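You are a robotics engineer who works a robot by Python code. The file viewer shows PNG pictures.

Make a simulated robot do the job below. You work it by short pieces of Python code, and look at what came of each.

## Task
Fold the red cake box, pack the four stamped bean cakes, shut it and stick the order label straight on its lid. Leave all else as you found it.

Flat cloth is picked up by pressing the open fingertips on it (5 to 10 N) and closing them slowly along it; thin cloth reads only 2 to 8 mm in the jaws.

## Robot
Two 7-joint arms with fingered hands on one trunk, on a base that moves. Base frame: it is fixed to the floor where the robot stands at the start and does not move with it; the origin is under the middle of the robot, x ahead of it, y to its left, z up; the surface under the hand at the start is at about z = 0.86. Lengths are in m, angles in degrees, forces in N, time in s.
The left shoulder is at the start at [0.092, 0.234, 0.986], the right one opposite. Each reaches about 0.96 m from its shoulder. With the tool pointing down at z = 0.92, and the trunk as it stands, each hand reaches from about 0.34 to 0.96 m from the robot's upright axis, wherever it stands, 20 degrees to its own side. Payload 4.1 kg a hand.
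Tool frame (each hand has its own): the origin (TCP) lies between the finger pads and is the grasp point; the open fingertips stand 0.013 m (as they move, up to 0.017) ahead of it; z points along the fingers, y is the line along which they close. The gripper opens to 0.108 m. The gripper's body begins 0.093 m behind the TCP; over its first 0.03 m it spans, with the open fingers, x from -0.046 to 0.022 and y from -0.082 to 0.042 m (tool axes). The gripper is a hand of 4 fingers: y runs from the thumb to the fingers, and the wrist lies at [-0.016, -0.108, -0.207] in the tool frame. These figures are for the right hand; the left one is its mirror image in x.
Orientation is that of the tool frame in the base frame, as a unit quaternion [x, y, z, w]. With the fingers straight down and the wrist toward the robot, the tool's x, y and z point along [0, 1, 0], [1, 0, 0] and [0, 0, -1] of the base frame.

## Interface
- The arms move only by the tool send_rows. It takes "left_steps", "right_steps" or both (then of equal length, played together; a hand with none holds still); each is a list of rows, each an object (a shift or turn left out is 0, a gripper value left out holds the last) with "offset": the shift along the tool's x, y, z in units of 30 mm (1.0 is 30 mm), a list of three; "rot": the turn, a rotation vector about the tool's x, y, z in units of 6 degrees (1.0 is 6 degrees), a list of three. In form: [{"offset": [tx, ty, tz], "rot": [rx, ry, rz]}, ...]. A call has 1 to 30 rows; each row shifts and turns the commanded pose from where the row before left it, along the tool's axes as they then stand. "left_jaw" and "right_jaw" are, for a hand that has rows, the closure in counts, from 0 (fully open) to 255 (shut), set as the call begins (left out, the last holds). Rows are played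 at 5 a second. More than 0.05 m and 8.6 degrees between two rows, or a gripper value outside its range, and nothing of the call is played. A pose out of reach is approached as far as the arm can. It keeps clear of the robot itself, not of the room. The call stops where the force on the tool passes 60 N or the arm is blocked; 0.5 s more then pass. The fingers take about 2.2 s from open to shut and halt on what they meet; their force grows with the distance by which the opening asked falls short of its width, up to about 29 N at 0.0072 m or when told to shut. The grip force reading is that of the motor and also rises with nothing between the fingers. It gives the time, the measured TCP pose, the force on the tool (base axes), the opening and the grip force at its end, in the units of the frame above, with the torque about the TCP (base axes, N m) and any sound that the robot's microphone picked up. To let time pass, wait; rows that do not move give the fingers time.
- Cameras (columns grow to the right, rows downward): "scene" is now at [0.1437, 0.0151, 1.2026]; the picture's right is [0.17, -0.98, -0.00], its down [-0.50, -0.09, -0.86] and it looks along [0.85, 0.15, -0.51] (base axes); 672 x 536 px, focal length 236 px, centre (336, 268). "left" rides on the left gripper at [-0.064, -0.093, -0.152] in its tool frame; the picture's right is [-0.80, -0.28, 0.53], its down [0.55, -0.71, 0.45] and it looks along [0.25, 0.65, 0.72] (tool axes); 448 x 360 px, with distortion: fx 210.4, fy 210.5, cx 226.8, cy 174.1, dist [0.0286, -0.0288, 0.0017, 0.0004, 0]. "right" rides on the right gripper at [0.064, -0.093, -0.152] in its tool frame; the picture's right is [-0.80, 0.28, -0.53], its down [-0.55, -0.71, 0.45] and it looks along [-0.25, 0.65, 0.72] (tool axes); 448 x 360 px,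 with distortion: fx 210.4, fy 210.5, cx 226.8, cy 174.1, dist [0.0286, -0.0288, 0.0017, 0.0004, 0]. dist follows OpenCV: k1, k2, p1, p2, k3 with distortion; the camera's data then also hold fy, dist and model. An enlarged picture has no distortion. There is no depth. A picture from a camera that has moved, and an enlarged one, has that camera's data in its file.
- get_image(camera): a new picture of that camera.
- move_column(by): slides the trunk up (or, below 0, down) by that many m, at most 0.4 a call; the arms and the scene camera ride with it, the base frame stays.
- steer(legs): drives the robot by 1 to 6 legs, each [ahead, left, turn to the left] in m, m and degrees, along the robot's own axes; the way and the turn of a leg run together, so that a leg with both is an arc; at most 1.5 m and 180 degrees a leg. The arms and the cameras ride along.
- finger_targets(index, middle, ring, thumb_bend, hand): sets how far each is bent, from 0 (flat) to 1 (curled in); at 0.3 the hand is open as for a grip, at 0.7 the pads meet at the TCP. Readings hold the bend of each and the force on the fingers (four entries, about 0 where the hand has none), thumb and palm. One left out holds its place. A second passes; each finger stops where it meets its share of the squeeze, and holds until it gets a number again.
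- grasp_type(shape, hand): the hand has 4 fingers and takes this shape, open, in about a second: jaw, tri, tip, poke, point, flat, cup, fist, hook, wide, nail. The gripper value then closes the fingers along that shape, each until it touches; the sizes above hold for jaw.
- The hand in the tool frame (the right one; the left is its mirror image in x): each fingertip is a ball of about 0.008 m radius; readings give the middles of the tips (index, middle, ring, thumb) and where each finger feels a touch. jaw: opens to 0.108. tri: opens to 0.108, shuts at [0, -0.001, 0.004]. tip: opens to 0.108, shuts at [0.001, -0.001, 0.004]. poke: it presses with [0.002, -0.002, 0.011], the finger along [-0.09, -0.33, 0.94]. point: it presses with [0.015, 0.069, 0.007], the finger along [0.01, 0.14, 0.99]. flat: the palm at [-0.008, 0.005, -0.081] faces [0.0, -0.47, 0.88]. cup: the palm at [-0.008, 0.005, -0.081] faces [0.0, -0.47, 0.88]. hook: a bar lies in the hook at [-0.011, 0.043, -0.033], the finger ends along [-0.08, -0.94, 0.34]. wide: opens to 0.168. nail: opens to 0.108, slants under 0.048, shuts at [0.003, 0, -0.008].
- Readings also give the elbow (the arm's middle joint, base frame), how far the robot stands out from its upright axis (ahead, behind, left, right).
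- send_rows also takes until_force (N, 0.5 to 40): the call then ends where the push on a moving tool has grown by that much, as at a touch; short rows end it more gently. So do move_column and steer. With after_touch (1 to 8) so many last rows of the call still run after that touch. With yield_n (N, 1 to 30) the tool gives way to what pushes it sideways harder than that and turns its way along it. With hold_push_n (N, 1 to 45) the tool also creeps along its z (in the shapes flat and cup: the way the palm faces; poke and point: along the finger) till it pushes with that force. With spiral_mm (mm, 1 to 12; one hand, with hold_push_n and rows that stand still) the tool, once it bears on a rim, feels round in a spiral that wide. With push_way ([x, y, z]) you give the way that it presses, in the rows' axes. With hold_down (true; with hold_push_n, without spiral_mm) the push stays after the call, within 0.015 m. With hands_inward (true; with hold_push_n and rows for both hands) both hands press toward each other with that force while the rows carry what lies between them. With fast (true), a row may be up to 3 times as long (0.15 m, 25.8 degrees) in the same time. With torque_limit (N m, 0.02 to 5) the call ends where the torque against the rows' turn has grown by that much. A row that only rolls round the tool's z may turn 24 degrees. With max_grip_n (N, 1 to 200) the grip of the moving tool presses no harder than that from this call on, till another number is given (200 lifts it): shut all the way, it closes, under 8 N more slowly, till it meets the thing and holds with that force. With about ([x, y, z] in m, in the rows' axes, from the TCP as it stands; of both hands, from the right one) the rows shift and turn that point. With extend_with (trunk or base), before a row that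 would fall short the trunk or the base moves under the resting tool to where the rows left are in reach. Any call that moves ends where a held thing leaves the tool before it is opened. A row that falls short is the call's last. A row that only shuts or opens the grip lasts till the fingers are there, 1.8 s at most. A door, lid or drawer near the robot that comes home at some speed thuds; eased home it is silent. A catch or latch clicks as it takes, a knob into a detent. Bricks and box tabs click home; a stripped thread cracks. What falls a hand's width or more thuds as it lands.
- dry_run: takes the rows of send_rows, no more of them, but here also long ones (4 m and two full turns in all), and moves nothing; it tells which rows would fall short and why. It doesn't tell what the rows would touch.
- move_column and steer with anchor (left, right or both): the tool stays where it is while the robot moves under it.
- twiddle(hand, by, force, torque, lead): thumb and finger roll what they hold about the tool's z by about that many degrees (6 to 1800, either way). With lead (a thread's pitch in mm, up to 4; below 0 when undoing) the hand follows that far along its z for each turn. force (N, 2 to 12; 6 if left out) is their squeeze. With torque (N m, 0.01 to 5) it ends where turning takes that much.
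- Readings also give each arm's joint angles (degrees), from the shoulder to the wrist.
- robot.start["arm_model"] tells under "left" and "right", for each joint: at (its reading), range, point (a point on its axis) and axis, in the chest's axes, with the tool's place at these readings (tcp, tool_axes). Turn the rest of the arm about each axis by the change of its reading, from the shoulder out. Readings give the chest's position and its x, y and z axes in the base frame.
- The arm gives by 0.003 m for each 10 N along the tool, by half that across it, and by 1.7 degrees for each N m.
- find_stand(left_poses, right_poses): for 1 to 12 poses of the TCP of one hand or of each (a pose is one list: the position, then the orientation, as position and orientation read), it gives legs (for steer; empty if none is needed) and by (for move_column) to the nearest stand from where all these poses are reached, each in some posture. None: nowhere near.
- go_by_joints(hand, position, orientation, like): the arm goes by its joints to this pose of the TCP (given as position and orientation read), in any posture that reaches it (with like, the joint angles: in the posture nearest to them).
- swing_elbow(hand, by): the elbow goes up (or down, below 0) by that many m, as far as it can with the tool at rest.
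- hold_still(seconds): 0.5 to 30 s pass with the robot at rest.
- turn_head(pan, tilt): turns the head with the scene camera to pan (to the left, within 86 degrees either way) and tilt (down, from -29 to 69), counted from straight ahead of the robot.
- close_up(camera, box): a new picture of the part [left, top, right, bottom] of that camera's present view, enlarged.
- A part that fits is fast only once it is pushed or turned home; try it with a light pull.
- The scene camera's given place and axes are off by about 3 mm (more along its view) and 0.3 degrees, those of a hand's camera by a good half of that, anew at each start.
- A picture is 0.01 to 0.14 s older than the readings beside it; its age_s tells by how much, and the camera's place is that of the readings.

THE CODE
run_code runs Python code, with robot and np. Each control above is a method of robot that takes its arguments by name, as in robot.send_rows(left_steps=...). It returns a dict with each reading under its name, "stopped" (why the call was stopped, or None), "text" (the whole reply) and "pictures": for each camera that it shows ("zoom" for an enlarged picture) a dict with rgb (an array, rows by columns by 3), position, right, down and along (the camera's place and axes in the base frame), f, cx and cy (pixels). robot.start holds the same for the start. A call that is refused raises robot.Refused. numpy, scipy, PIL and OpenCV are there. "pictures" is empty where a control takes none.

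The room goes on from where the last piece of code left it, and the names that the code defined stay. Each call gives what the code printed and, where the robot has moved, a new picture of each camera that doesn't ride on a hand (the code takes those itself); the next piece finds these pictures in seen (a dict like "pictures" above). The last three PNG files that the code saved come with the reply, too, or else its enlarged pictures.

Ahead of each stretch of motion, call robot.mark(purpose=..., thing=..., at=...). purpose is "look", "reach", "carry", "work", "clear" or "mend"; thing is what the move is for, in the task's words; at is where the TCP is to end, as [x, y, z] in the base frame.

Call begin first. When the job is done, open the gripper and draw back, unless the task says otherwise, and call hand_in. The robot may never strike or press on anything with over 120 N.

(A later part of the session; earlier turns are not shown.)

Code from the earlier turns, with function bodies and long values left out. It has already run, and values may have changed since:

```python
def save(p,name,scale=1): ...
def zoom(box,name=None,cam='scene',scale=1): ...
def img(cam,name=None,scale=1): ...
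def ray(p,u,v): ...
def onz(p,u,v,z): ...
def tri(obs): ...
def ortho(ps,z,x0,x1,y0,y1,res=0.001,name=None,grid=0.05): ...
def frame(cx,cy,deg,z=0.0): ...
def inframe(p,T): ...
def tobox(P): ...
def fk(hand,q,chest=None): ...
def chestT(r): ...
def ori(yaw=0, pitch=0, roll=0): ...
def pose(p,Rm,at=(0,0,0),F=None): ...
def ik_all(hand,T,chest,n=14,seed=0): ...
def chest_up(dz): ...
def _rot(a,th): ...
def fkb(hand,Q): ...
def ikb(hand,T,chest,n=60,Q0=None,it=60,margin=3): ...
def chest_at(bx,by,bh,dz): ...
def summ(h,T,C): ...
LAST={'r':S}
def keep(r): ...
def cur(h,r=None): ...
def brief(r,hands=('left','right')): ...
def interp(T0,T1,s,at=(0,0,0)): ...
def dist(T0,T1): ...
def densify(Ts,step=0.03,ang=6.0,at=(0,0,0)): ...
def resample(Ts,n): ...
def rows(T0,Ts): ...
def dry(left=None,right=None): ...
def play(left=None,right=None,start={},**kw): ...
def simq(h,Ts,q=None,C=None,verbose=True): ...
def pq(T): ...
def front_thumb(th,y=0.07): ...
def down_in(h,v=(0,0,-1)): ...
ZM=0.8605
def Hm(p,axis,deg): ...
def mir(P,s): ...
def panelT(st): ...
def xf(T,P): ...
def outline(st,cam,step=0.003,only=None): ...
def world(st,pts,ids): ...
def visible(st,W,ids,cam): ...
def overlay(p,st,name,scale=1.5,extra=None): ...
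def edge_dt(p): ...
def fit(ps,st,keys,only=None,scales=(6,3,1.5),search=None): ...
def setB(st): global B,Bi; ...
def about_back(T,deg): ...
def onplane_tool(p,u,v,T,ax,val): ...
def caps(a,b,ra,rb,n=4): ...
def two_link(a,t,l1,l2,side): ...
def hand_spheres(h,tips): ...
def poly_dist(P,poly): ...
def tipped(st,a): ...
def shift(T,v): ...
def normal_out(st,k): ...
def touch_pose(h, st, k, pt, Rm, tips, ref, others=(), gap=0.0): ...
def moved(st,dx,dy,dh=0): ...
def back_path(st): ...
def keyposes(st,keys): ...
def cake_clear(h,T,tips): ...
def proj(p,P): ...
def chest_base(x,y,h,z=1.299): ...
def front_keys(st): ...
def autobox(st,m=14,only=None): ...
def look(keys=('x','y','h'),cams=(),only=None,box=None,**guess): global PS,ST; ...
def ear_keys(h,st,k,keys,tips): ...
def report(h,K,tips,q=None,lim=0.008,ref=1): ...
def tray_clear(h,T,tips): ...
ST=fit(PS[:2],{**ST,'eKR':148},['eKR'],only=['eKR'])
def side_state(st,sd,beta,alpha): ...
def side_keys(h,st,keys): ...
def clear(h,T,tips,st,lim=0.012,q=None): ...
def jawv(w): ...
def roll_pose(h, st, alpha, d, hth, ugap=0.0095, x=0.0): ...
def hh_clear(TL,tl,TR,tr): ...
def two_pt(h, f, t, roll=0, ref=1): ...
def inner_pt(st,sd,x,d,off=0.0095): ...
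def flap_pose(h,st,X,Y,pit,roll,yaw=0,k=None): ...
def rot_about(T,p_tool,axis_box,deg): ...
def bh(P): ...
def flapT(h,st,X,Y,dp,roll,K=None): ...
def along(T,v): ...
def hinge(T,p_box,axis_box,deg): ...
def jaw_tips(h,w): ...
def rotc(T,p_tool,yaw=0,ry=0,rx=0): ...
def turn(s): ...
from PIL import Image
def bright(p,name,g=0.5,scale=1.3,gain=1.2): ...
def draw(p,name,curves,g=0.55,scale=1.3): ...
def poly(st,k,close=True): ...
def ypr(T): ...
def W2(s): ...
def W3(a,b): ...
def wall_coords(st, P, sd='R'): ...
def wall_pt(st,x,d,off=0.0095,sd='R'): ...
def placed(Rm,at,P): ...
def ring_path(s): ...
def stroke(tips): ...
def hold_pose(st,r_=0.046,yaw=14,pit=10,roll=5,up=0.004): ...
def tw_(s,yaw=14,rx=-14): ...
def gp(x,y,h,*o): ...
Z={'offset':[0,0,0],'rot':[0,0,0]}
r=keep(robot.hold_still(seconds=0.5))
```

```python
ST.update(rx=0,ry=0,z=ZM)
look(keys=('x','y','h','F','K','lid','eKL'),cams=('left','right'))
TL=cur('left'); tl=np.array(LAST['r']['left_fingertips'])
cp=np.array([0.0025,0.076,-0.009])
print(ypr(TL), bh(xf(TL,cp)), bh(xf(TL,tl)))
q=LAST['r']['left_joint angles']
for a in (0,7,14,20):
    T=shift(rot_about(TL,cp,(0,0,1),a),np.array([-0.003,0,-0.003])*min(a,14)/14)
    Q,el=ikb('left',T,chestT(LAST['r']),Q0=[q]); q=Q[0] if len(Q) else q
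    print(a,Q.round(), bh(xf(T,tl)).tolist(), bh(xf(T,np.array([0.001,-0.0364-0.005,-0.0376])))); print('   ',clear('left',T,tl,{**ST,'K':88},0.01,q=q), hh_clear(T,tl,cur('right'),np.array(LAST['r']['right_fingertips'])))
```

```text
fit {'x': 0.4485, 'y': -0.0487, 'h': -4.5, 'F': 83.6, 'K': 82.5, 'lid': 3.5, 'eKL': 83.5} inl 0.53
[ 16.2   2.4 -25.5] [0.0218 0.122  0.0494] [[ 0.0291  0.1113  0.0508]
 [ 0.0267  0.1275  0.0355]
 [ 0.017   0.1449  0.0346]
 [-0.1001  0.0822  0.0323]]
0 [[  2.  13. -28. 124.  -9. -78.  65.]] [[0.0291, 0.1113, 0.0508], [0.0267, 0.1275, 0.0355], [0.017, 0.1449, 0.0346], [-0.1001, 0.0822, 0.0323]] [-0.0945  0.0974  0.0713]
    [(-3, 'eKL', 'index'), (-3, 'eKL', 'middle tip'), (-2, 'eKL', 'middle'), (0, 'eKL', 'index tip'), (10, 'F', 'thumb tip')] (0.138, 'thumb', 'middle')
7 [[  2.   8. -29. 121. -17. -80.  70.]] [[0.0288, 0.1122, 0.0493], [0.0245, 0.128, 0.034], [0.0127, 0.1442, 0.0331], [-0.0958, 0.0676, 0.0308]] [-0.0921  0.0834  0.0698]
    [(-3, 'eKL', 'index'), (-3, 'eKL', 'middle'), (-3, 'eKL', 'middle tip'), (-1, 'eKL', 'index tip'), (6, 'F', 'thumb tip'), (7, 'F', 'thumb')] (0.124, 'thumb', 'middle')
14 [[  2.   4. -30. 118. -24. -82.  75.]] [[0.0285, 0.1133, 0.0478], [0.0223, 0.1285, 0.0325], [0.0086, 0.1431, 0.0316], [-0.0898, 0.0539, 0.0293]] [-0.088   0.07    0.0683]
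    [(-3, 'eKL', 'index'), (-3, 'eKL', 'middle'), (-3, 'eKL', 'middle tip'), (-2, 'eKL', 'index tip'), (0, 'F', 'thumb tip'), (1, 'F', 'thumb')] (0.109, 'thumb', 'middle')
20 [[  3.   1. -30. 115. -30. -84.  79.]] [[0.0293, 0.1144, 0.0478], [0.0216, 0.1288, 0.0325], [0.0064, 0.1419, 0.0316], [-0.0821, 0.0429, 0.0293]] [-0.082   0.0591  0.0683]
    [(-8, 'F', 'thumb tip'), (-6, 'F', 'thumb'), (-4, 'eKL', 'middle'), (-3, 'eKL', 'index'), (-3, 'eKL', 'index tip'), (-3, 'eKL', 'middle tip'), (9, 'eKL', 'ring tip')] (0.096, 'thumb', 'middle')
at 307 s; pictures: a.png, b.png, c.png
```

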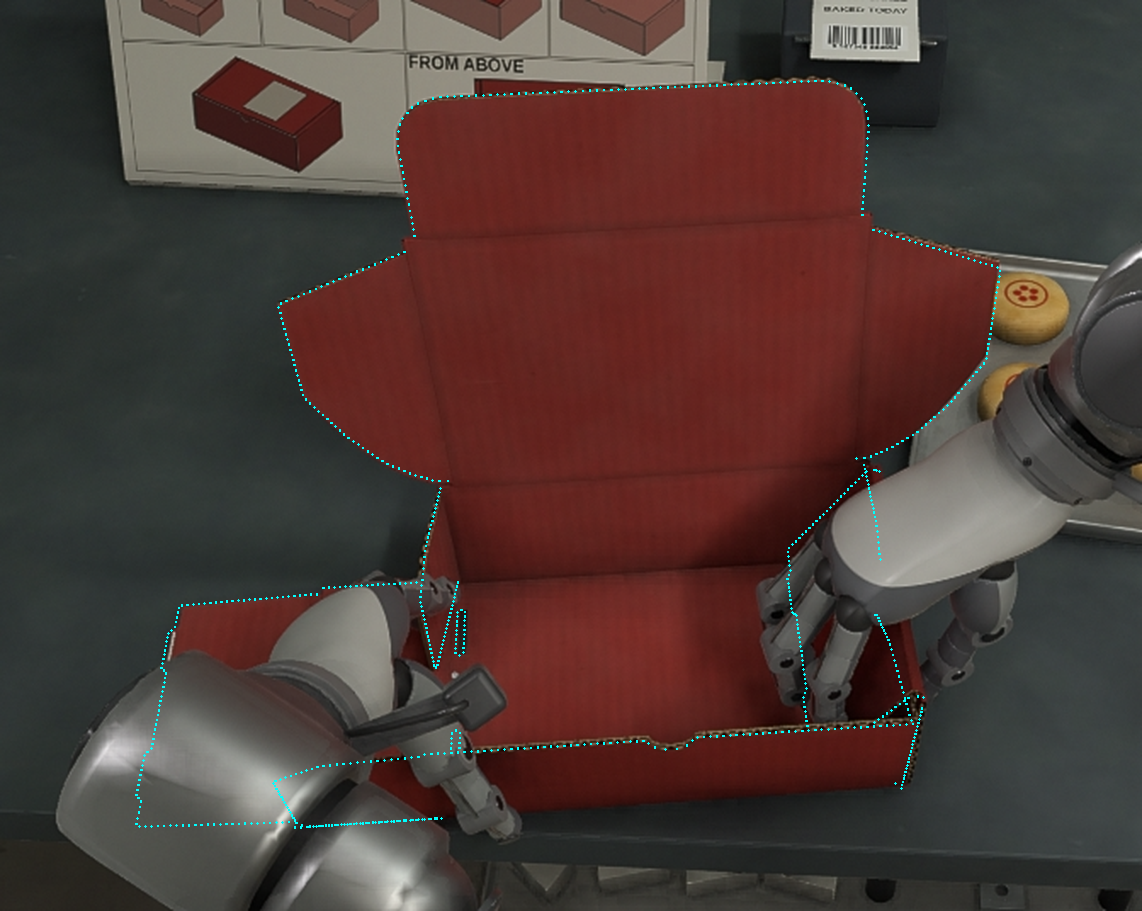

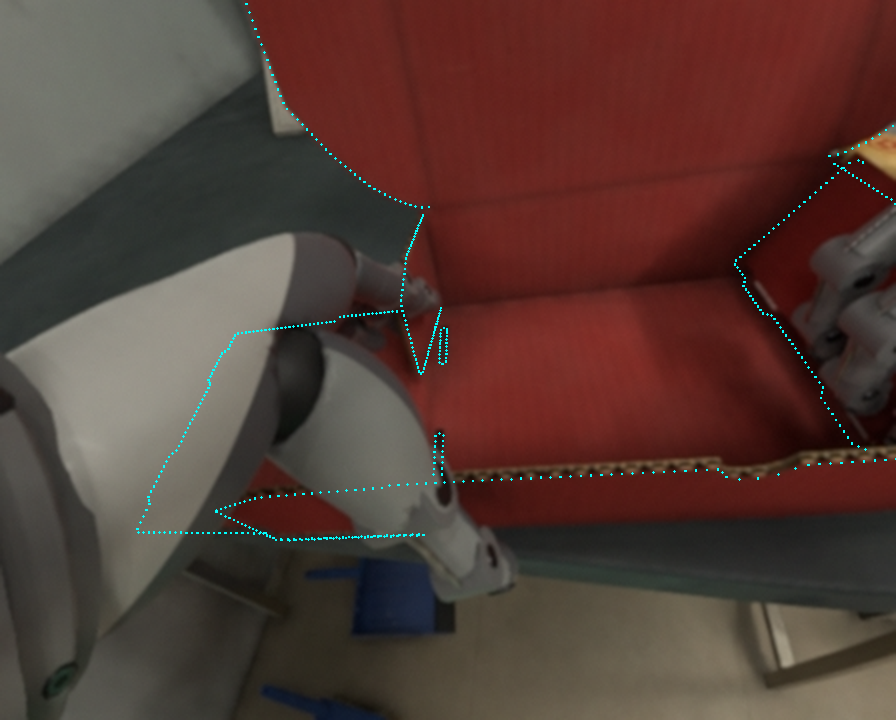

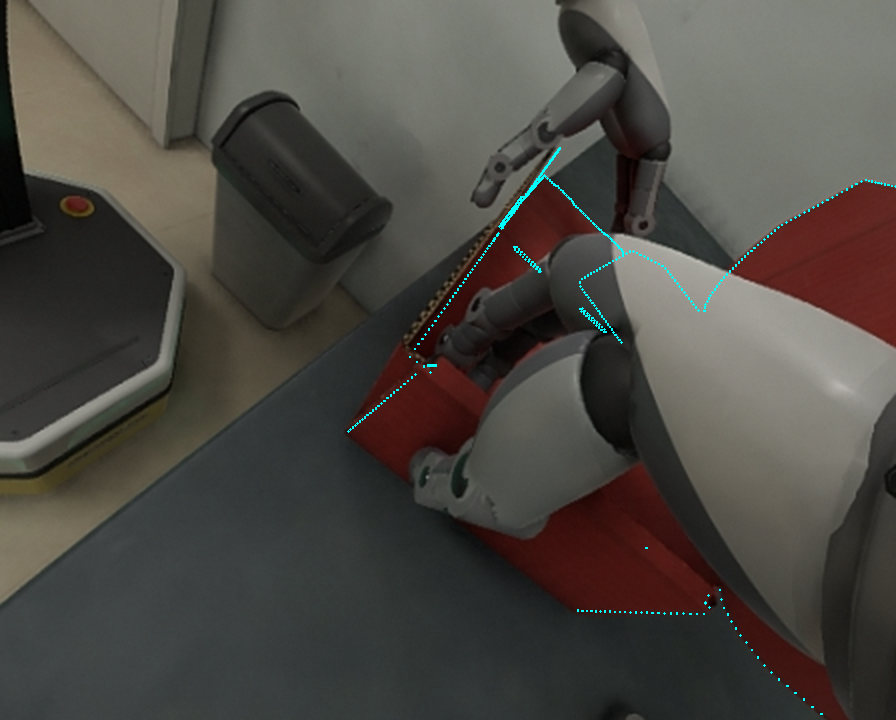

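```python
TL=cur('left')
PY=[shift(rot_about(TL,cp,(0,0,1),a),np.array([-0.004,0,-0.006])*min(a,12)/12) for a in np.linspace(0,18,10)[1:]]
r=play(left=PY+[PY[-1]]*2); brief(r); print(r['left_bend'], r['left_fingertips'])
look(keys=('x','y','h','F','K','lid','eKL'),cams=('left','right'),K=88,F=86)
```

```text
t 309.3 stopped: None
left tcp(box) [-0.0425  0.072   0.8967] F(box) [-1.1 -0.8  2.8] w 0.1212 ff [9.7, 8.6, 0.0, 0.1, 1.0, 0.1] q [  6.  12. -38. 118. -24. -86.  88.] elb [-0.43  0.29  0.92]
   tips(box) [[0.0259, 0.1097, 0.9079], [0.0201, 0.1265, 0.8936], [0.0052, 0.1401, 0.8922], [-0.0929, 0.0441, 0.8888]]
right tcp(box) [-0.0462 -0.1118  0.9021] F(box) [ 0.6 -0.5  1.7] w 0.0393 ff [1.0, 0.2, 0.1, 0.0, 1.3, 0.0] q [ 45.  35. -48. 100.  85. -73. -48.] elb [-0.29 -0.43  1.1 ]
   tips(box) [[-0.0613, -0.0756, 0.8965], [-0.0416, -0.0723, 0.8962], [-0.0218, -0.0685, 0.9043], [-0.0443, -0.1266, 0.8973]]
   > left_mean force: [-2.62, 0.54, 1.95]
   > left_touch: [[-0.006, 0.0839, -0.0097], [0.0072, 0.0791, 0.0028], -, [-0.0024, -0.0394, -0.0421]]
   > right_mean force: [1.22, -0.89, 0.22]
   > right_touch: [[0.0108, 0.0335, 0.012], -, -, [-0.0017, -0.0083, 0.0041]]
   > left joints allow a turn about the tool's z of: [360.0, -40.0]
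[0.2, 0.19, 0.2, 0.1] [[-0.01, 0.0782, -0.0037], [0.0117, 0.0823, 0.0019], [0.0299, 0.0776, -0.0056], [0.0072, -0.0576, 0.0024]]
fit {'x': 0.4491, 'y': -0.0467, 'h': -4.7, 'F': 85.0, 'K': 86.5, 'lid': 3.9, 'eKL': 82.2} inl 0.58
at 310 s; pictures: scene, a.png, b.png, c.png
```

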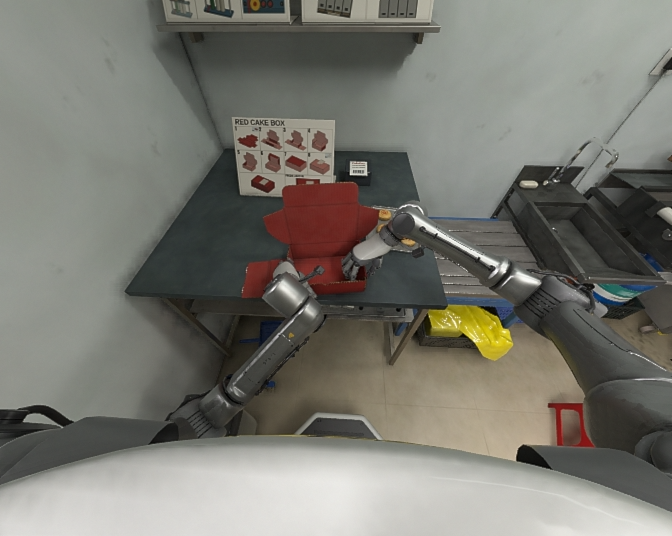

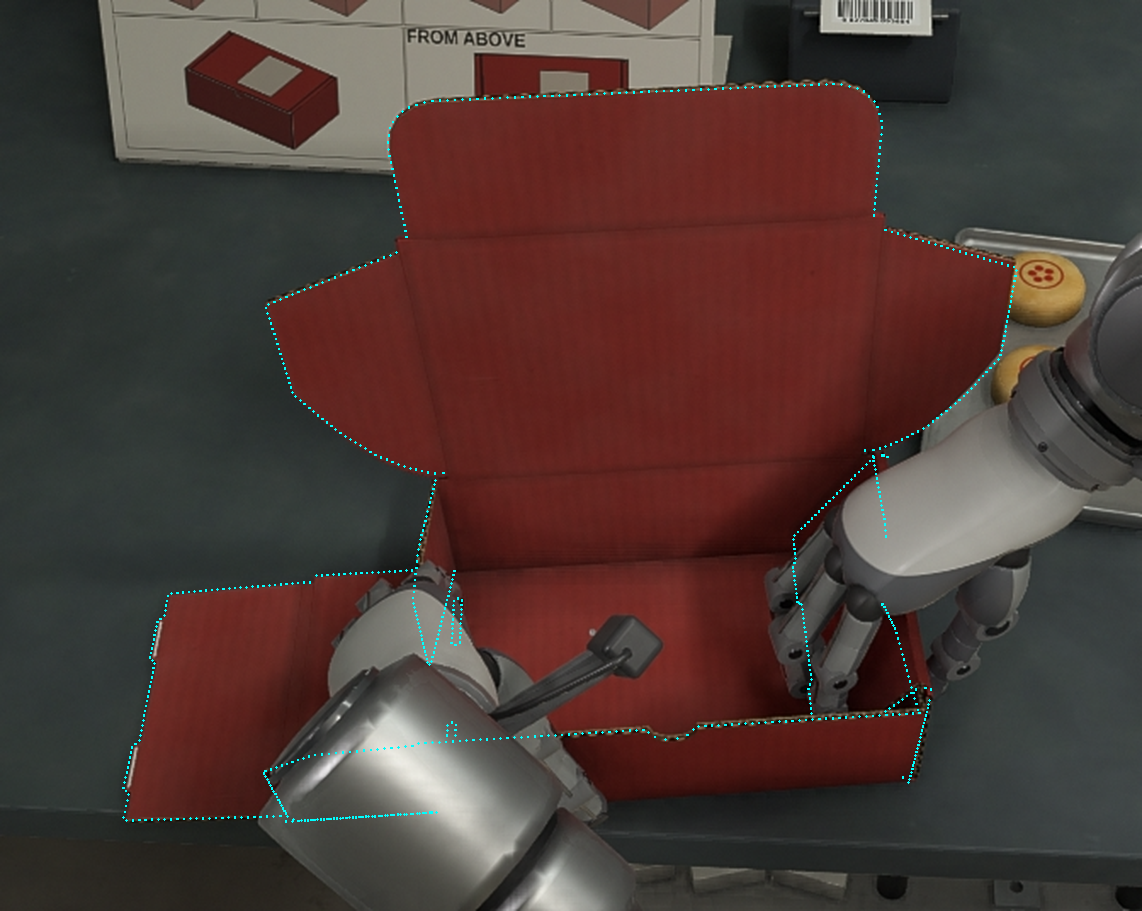

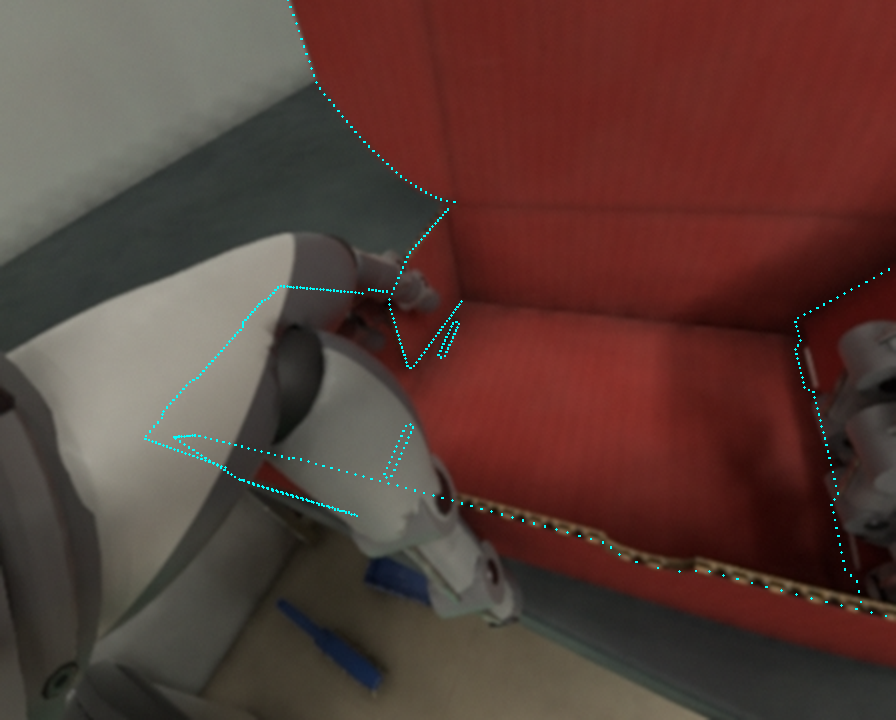

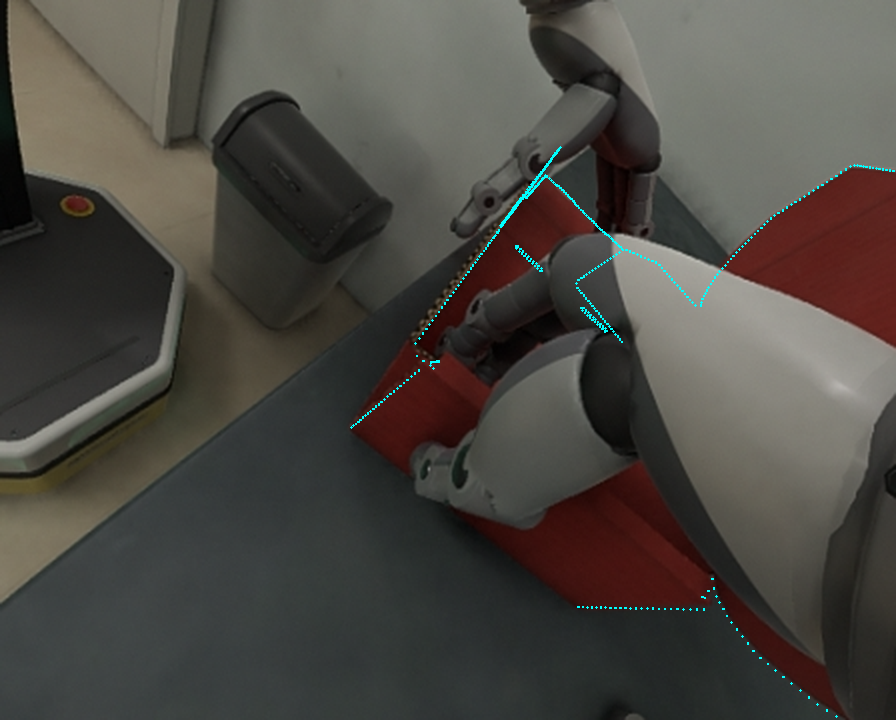

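```python
TL=cur('left')
PY=[shift(rot_about(TL,cp,(0,0,1),4*f),np.array([-0.002,0,-0.002])*f) for f in (0.33,0.66,1)]
r=play(left=PY); brief(r)
robot.mark(purpose='work',thing='red cake box: press right inner wall out against the ears',at=cur('right')[:3,3].tolist())
r=keep(robot.finger_targets(index=0.74,middle=0.74,ring=0.74,hand='right')); brief(r); print(r['right_bend'], [l for l in r['text'].split('\n') if 'sound' in l or 'click' in l])
look(keys=('x','y','h','F','K','lid','iR','oR'),cams=('left','right'),K=88,F=87,iR=100)
```

```text
t 311.0 stopped: None
left tcp(box) [-0.0411  0.0671  0.893 ] F(box) [-1.3 -0.4  3. ] w 0.1287 ff [10.2, 8.7, 0.0, 0.1, 2.0, 0.0] q [  8.  12. -40. 116. -26. -90.  94.] elb [-0.41  0.29  0.93]
   tips(box) [[0.0241, 0.1117, 0.9045], [0.0183, 0.1277, 0.8903], [0.0015, 0.1386, 0.8882], [-0.0964, 0.0332, 0.8872]]
right tcp(box) [-0.046  -0.1139  0.9021] F(box) [ 1.7 -0.7 -0.5] w 0.033 ff [1.2, 0.0, 0.0, 0.0, 1.4, 0.1] q [ 45.  35. -48. 100.  85. -73. -48.] elb [-0.29 -0.43  1.1 ]
   tips(box) [[-0.0629, -0.0818, 0.8967], [-0.0414, -0.0744, 0.8961], [-0.0216, -0.0705, 0.9042], [-0.0445, -0.1263, 0.9008]]
   > left_touch: [[-0.0068, 0.085, -0.0097], [0.008, 0.081, 0.0017], -, [-0.0037, -0.0409, -0.0451]]
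   > right_touch: [[0.0131, 0.0286, 0.0098], -, -, [-0.0013, -0.0046, 0.0013]]
   > left joints allow a turn about the tool's z of: [360.0, -40.0]
t 312.4 stopped: None
left tcp(box) [-0.041   0.0675  0.893 ] F(box) [-0.3 -1.5  3.3] w 0.1332 ff [10.1, 8.5, 0.1, 0.0, 0.1, 0.0] q [  8.  12. -40. 116. -26. -90.  94.] elb [-0.41  0.29  0.93]
   tips(box) [[0.0242, 0.1122, 0.9046], [0.0184, 0.1281, 0.8905], [0.0015, 0.1391, 0.8884], [-0.0981, 0.032, 0.8879]]
right tcp(box) [-0.0462 -0.1131  0.9019] F(box) [ 0.7  2.6 -0.4] w 0.0248 ff [0.1, 3.1, 3.8, 0.0, 4.7, 0.0] q [ 45.  35. -49. 100.  85. -74. -48.] elb [-0.29 -0.43  1.1 ]
   tips(box) [[-0.0606, -0.0905, 0.8962], [-0.0383, -0.102, 0.9039], [-0.0192, -0.1019, 0.905], [-0.0433, -0.1273, 0.8996]]
   > left_mean force: [-0.53, -1.36, 2.95]
   > left_touch: [[-0.0063, 0.0845, -0.0106], [0.0079, 0.0799, 0.0021], -, -]
   > right_mean force: [0.16, 1.68, 0.1]
   > right_touch: [-, [-0.0092, 0.0043, -0.0011], [-0.0274, 0.0022, -0.0032], [-0.0008, -0.0077, 0.0025]]
[0.56, 0.71, 0.71, 0.63] []
fit {'x': 0.457, 'y': -0.0535, 'h': -0.9, 'F': 83.1, 'K': 91.1, 'lid': -0.2, 'iR': 95.0, 'oR': 93.4} inl 0.47
at 313 s; pictures: scene, a.png, b.png, c.png
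```

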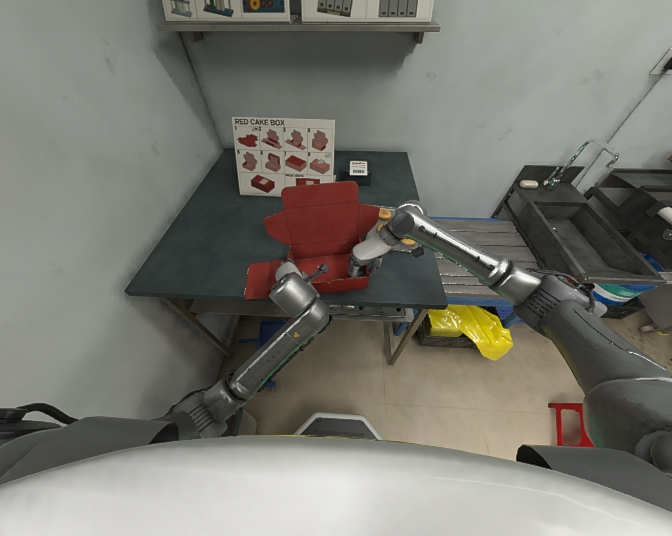

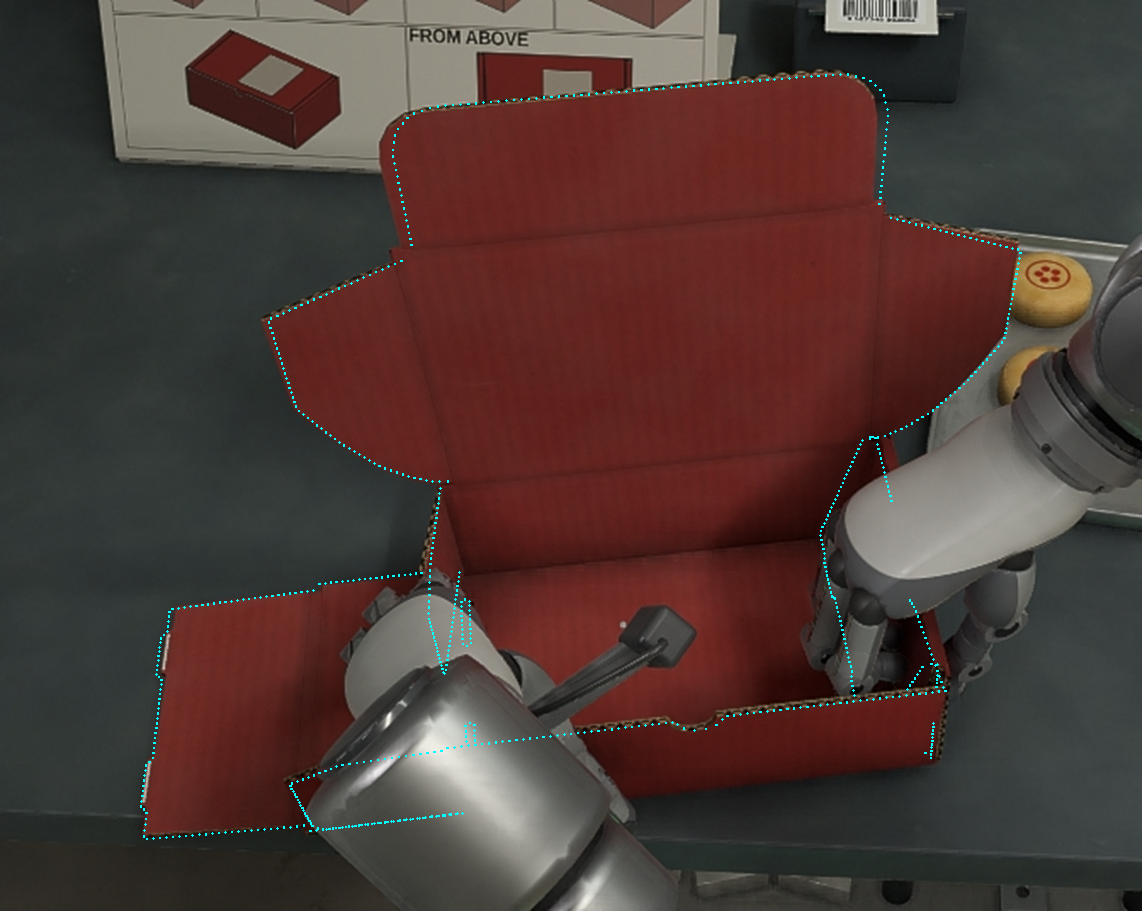

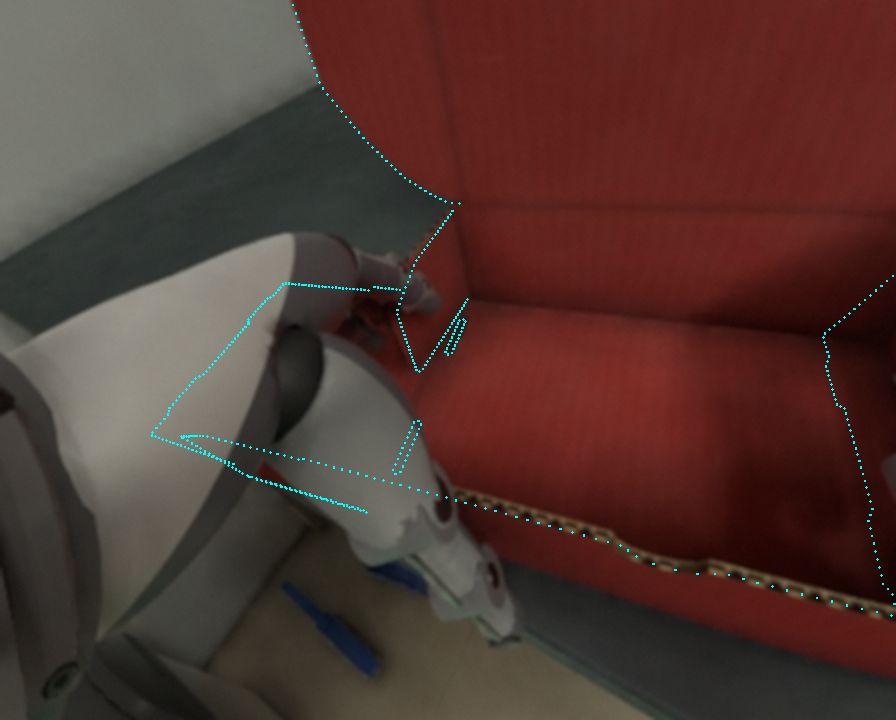

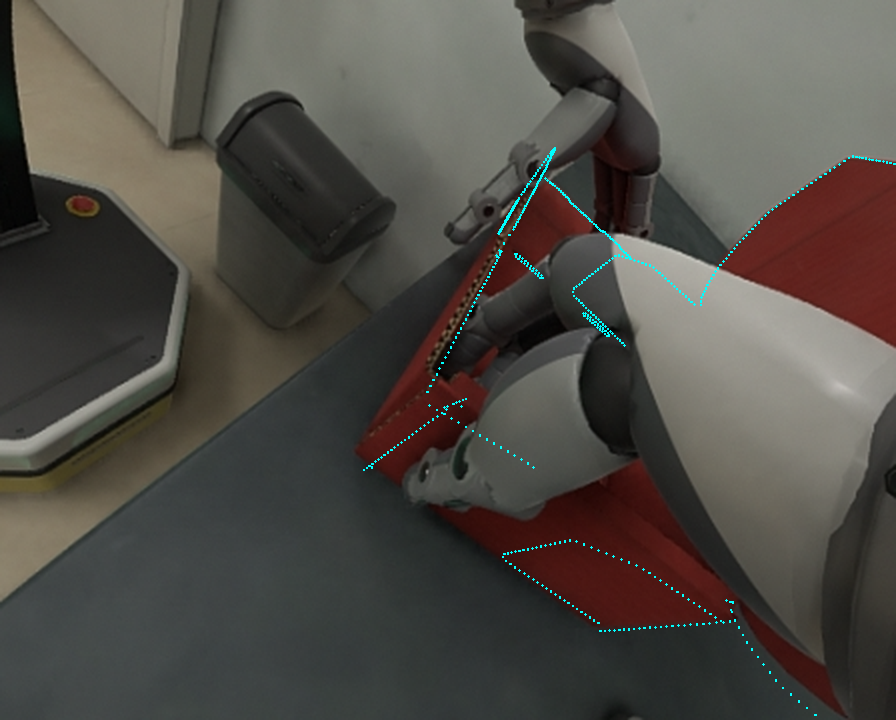

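```python
look(keys=('x','y','h','F','K','lid','oR'),cams=('left','right'),x=0.452,y=-0.049,h=-1.0,K=88,F=88,lid=4,iR=100,sR=78,oR=90,eFR=90,eKR=90)
print(LAST['r']['text'][-600:])
zs=zoom([330,240,400,300],'z.png')
```

```text
fit {'x': 0.4561, 'y': -0.0532, 'h': -1.1, 'F': 83.7, 'K': 90.8, 'lid': 0.2, 'oR': 93.0} inl 0.46
 0.0244, 0.0061], [-0.0095, 0.0099, -0.0018], [-0.0284, 0.0072, -0.0029], [-0.0008, -0.0145, 0.0021]]
right_touch: [-, [-0.0092, 0.0043, -0.0011], [-0.0274, 0.0022, -0.0032], [-0.0008, -0.0077, 0.0025]]
right_joint angles: [45.2, 35.0, -48.6, 99.6, 85.1, -73.6, -48.5]
right_elbow: [0.1265, -0.4521, 1.0969]
trunk travel left (down, up): [-0.808, 0.132]
robot x, y, heading: [-0.1478, 0.0113, -12.2]
stands out: [0.667, 0.289, 0.373, 0.481]
chest position: [-0.145, 0.0135, 1.2995]
chest axes: [[0.9783, -0.2071, -0.0033], [0.2071, 0.9783, 0.0002], [0.0031, -0.0009, 1.0]]
head pan, tilt: [3.1, 52.0]
at 313 s; pictures: b.png, c.png, z.png
```

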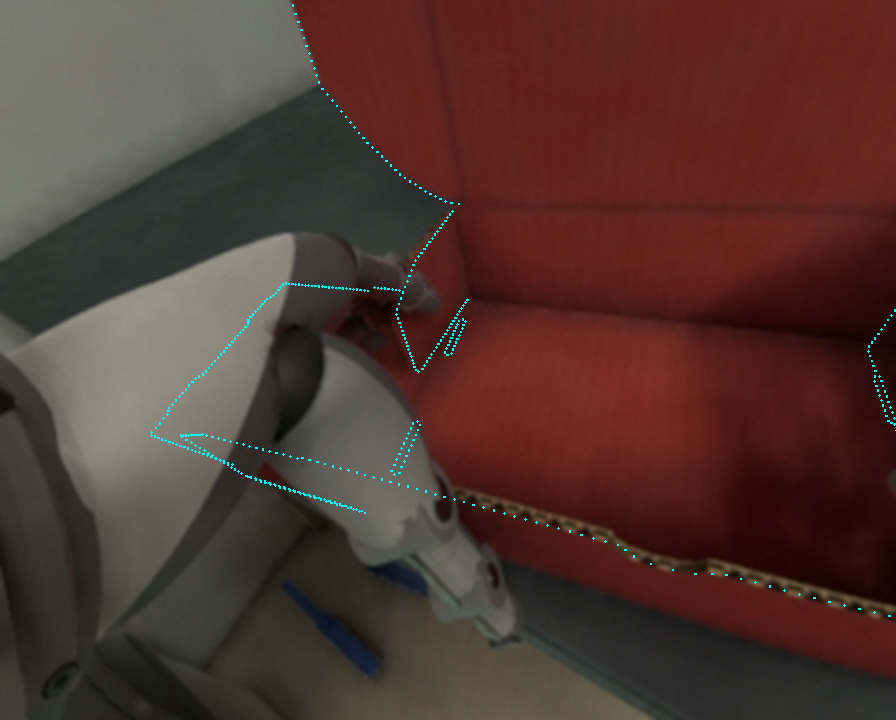

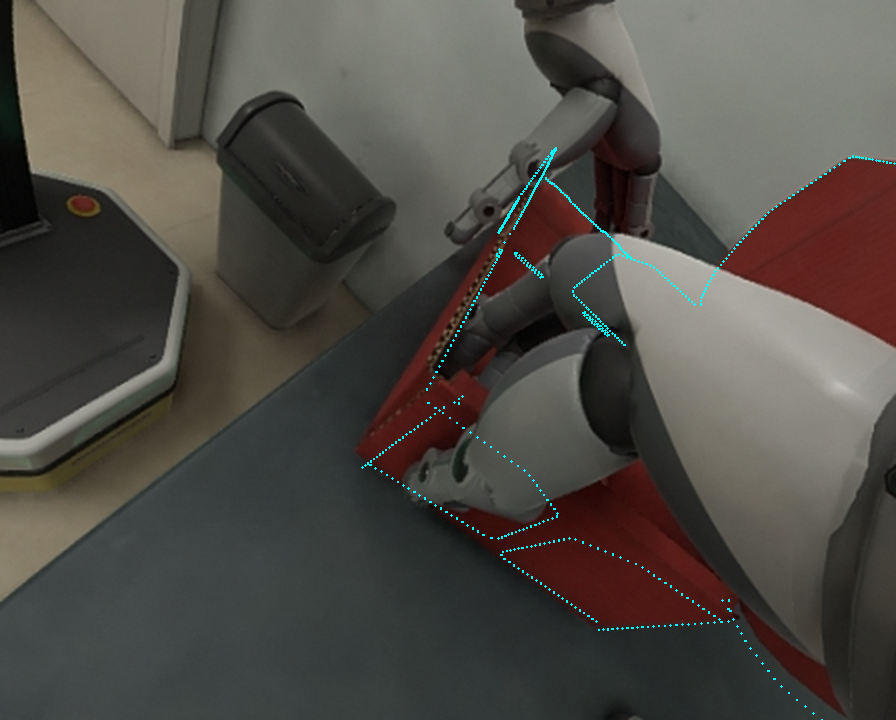

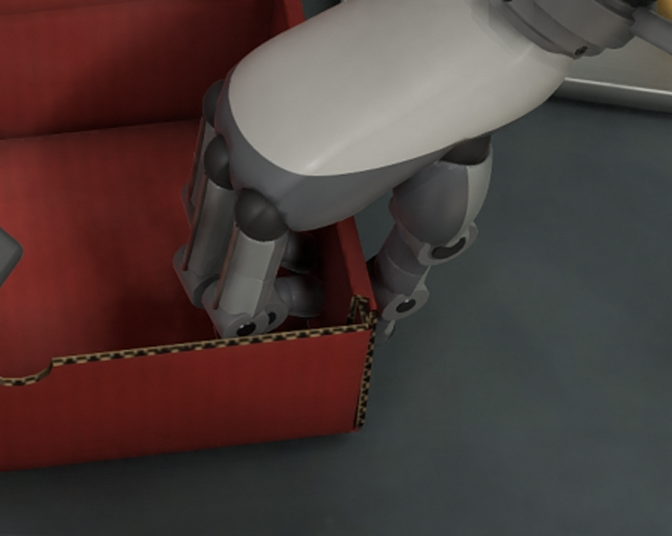

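```python
def snd(r): return [l for l in r['text'].split('\n') if any(w in l.lower() for w in('sound','click','thud','heard','crack'))]
r=keep(robot.finger_targets(middle=0.85,ring=0.85,hand='right')); brief(r); print(r['right_bend'], snd(r))
TR=cur('right'); T1=shift(TR,(0,0,-0.012))
r=play(right=densify([TR,T1],step=0.002)+[T1],until_force=14); brief(r); print(r['right_bend'], snd(r))
zs=zoom([330,240,400,300],'z.png')
look(keys=('x','y','h','F','K','lid','oR'),cams=('right',),x=0.452,y=-0.049,h=-1.0,K=88,F=88,lid=4,iR=90,sR=90,oR=90,eFR=90,eKR=90)
```

```text
t 314.0 stopped: None
left tcp(box) [-0.044   0.0758  0.8934] F(box) [ 0.1 -2.9  3.5] w 0.1327 ff [11.6, 9.2, 0.1, 0.0, 0.4, 0.0] q [  8.  12. -40. 116. -26. -90.  94.] elb [-0.4   0.32  0.93]
   tips(box) [[0.0236, 0.114, 0.905], [0.019, 0.1326, 0.8911], [0.0028, 0.1446, 0.889], [-0.1032, 0.0438, 0.8881]]
right tcp(box) [-0.0606 -0.1044  0.9015] F(box) [0.6 1.4 0.9] w 0.0317 ff [0.0, 8.3, 8.2, 0.0, 15.3, 0.0] q [ 45.  35. -49. 100.  85. -74. -49.] elb [-0.32 -0.4   1.1 ]
   tips(box) [[-0.0736, -0.081, 0.8958], [-0.0492, -0.1049, 0.91], [-0.0318, -0.106, 0.9107], [-0.0576, -0.1252, 0.8989]]
   > left_mean force: [-0.68, -1.91, 3.1]
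   > left_touch: [[-0.0062, 0.0844, -0.0092], [0.008, 0.0801, 0.0018], -, -]
   > right_mean force: [0.82, 2.34, -0.03]
   > right_touch: [-, [-0.0065, -0.0064, -0.0039], [-0.0268, -0.0083, -0.0083], [-0.0017, -0.0156, 0.0024]]
[0.56, 0.75, 0.75, 0.57] []
t 315.6 stopped: None
left tcp(box) [-0.0438  0.0761  0.8928] F(box) [ 0.  -1.8  2.6] w 0.1327 ff [11.0, 9.1, 0.0, 0.0, 0.0, 0.0] q [  8.  12. -40. 116. -25. -90.  94.] elb [-0.4   0.32  0.93]
   tips(box) [[0.0239, 0.1141, 0.9042], [0.0193, 0.1328, 0.8903], [0.0032, 0.1448, 0.8882], [-0.1031, 0.0443, 0.8877]]
right tcp(box) [-0.0598 -0.1046  0.8903] F(box) [-1.2  1.   2.3] w 0.0317 ff [0.0, 8.9, 7.2, 0.0, 15.9, 0.0] q [ 45.  34. -49.  98.  85. -73. -50.] elb [-0.32 -0.4   1.1 ]
   tips(box) [[-0.0728, -0.0812, 0.8846], [-0.0489, -0.1048, 0.8989], [-0.031, -0.1062, 0.8995], [-0.0568, -0.1254, 0.8877]]
   > left_touch: [[-0.0057, 0.0842, -0.0103], [0.0096, 0.08, 0.0023], -, -]
   > right_touch: [-, [-0.0071, -0.0063, -0.0033], [-0.027, -0.0087, -0.009], [-0.0018, -0.0156, 0.0017]]
   > right joints allow a turn about the tool's z of: [130.0, -150.0]
[0.56, 0.75, 0.75, 0.57] []
fit {'x': 0.4516, 'y': -0.0554, 'h': -2.1, 'F': 88.0, 'K': 87.7, 'lid': 4.5, 'oR': 88.9} inl 0.66
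at 316 s; pictures: scene, z.png, a.png, b.png
```

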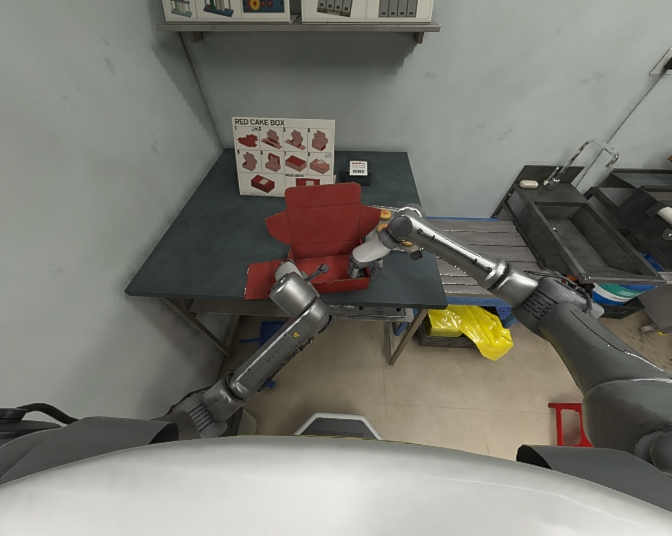

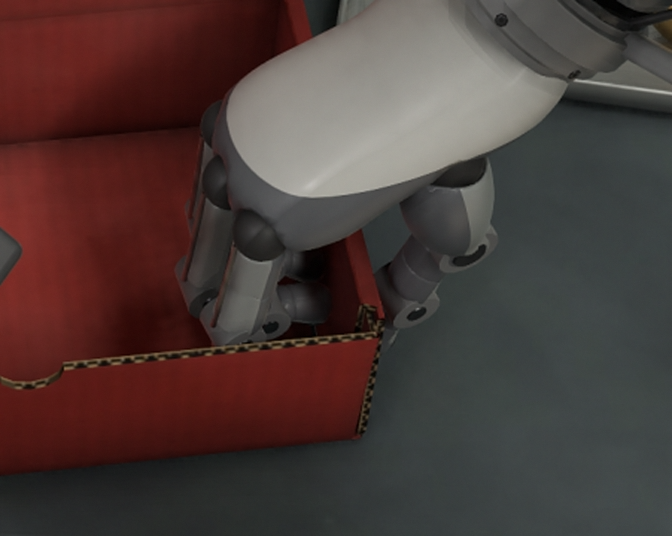

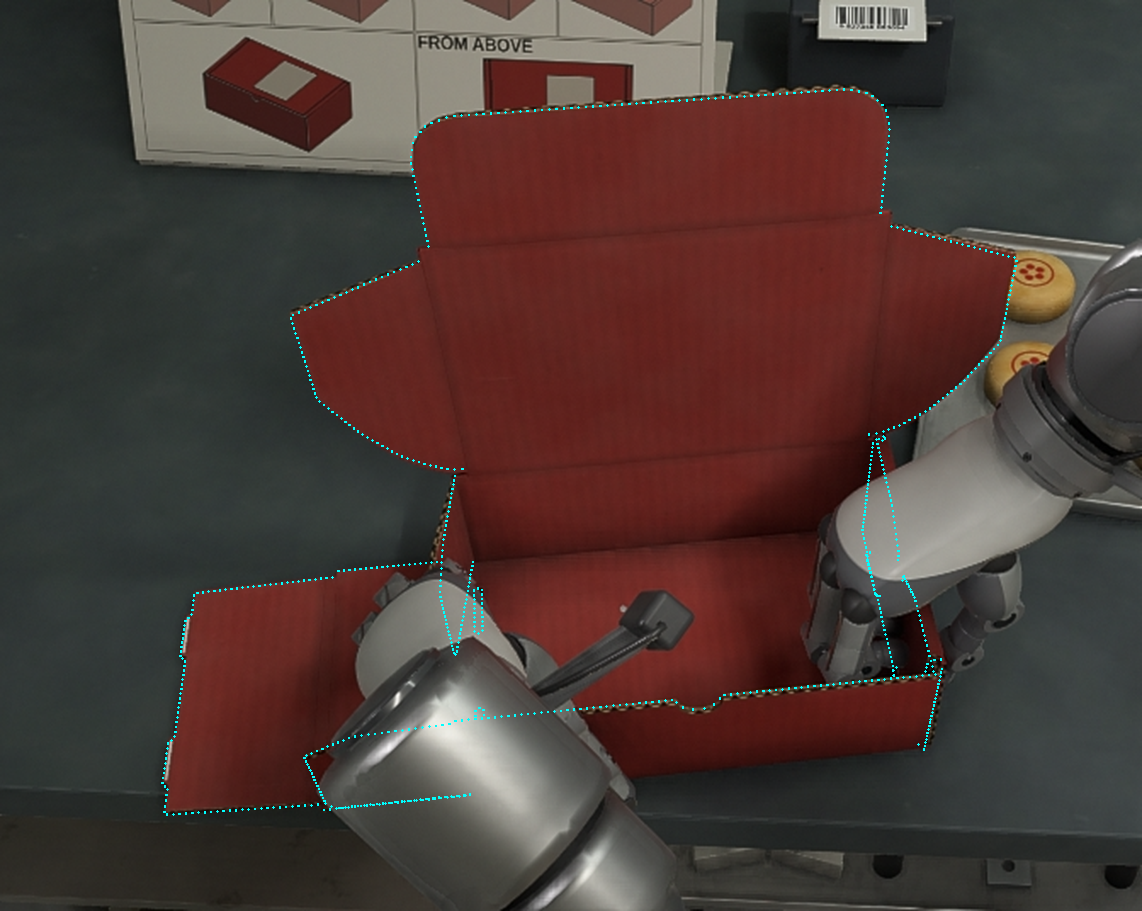

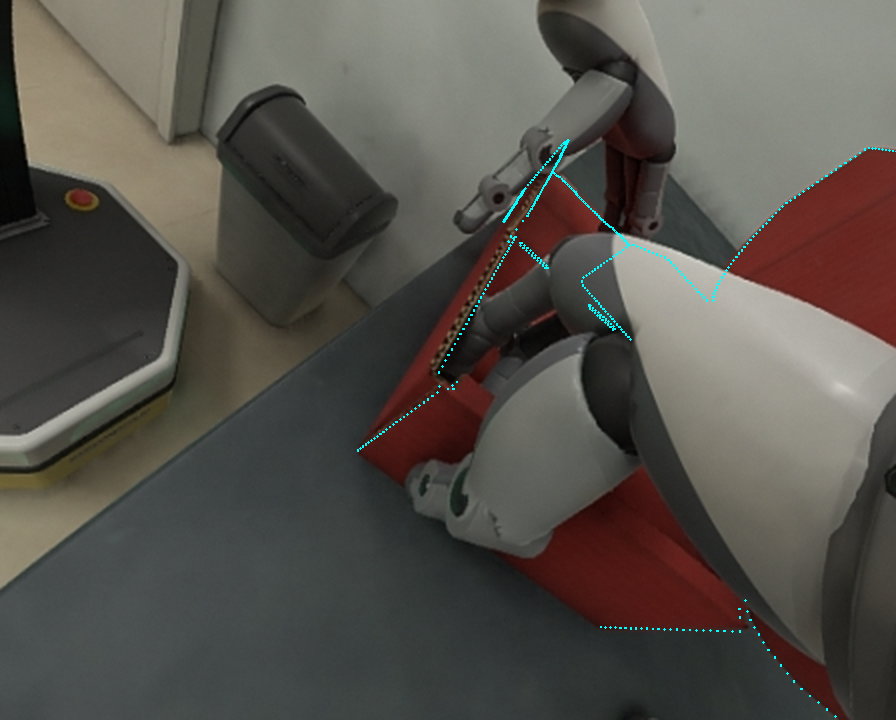

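```python
TR=cur('right'); T1=shift(TR,(0,0,-0.010))
r=play(right=densify([TR,T1],step=0.0015)+[T1],until_force=16); brief(r); print(r['right_bend'], snd(r)); print([k for k in r.keys()])
zs=zoom([330,240,400,300],'z.png')
```

```text
t 317.7 stopped: stopped in row 8 (right hand): the force on the tool changed by as much as was asked; the commanded pose now lies on the row's line, as far along as the tool got
left tcp(box) [-0.0401  0.0777  0.8928] F(box) [ 0.6 -2.4  0.9] w 0.1325 ff [10.3, 8.6, 0.2, 0.1, 0.0, 0.0] q [  8.  13. -40. 116. -25. -90.  93.] elb [-0.4   0.32  0.93]
   tips(box) [[0.0272, 0.1162, 0.9048], [0.0225, 0.1349, 0.891], [0.0063, 0.1468, 0.8889], [-0.0991, 0.0454, 0.8872]]
right tcp(box) [-0.0516 -0.1026  0.8899] F(box) [-0.9  0.6  4.5] w 0.0315 ff [0.0, 9.0, 8.1, 0.0, 16.2, 0.0] q [ 45.  34. -50.  98.  84. -73. -50.] elb [-0.31 -0.4   1.1 ]
   tips(box) [[-0.0651, -0.0796, 0.8838], [-0.0407, -0.1025, 0.8985], [-0.0232, -0.1029, 0.9002], [-0.0481, -0.1234, 0.8876]]
   > left_touch: [[-0.006, 0.0841, -0.0096], [0.0082, 0.0803, 0.0023], -, -]
   > right_touch: [-, [-0.0075, -0.0073, -0.0026], [-0.0263, -0.0092, -0.0094], [-0.0013, -0.0153, 0.0016]]
   > right joints allow a turn about the tool's z of: [130.0, -150.0]
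   > stopped in row 8 (right hand): the force on the tool changed by as much as was asked; the commanded pose now lies on the row's line, as far along as the tool got
[0.56, 0.75, 0.75, 0.58] []
['stopped', 'text', 'time_s', 'left_position', 'left_orientation', 'left_wrist_force', 'left_wrist_torque', 'left_width', 'left_gripper_force', 'left_shape', 'left_bend', 'left_finger forces', 'left_fingertips', 'left_touch', 'left_joint angles', 'left_elbow', 'right_position', 'right_orientation', 'right_wrist_force', 'right_wrist_torque', 'right_width', 'right_gripper_force', 'right_shape', 'right_bend', 'right_finger forces', 'right_fingertips', 'right_touch', 'right_joint angles', 'right_elbow', "right joints allow a turn about the tool's z of", 'trunk travel left (down, up)', 'robot x, y, heading', 'stands out', 'chest position', 'chest axes', 'head pan, tilt', 'stopped in row 8 (right hand)', 'pictures']
at 318 s; pictures: scene, z.png
```

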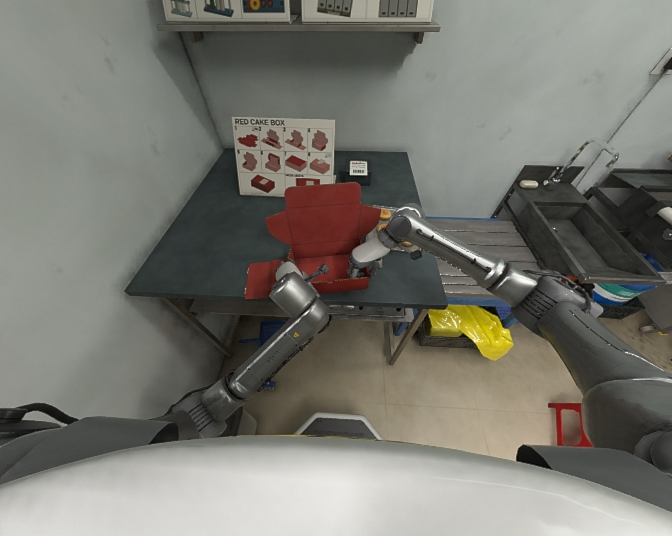

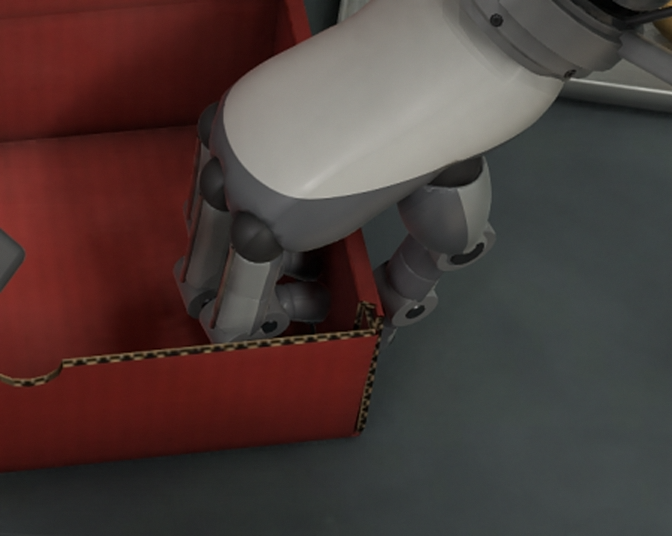

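```python
zs=zoom([355,272,379,294],'z.png')
a=np.clip((zs['rgb']/255.)**0.6*255,0,255).astype(np.uint8); Image.fromarray(a).resize((a.shape[1]*2,a.shape[0]*2),Image.LANCZOS).save('z.png')
zr=zoom([170,150,400,340],'zr.png',cam='right')
a=np.clip((zr['rgb']/255.)**0.6*255,0,255).astype(np.uint8); Image.fromarray(a).resize((a.shape[1]*2,a.shape[0]*2),Image.LANCZOS).save('zr.png')
zl=zoom([330,120,448,330],'zl.png',cam='left')
a=np.clip((zl['rgb']/255.)**0.5*255,0,255).astype(np.uint8); Image.fromarray(a).resize((a.shape[1]*2,a.shape[0]*2),Image.LANCZOS).save('zl.png')
```

```text
at 318 s; pictures: z.png, zr.png, zl.png
```

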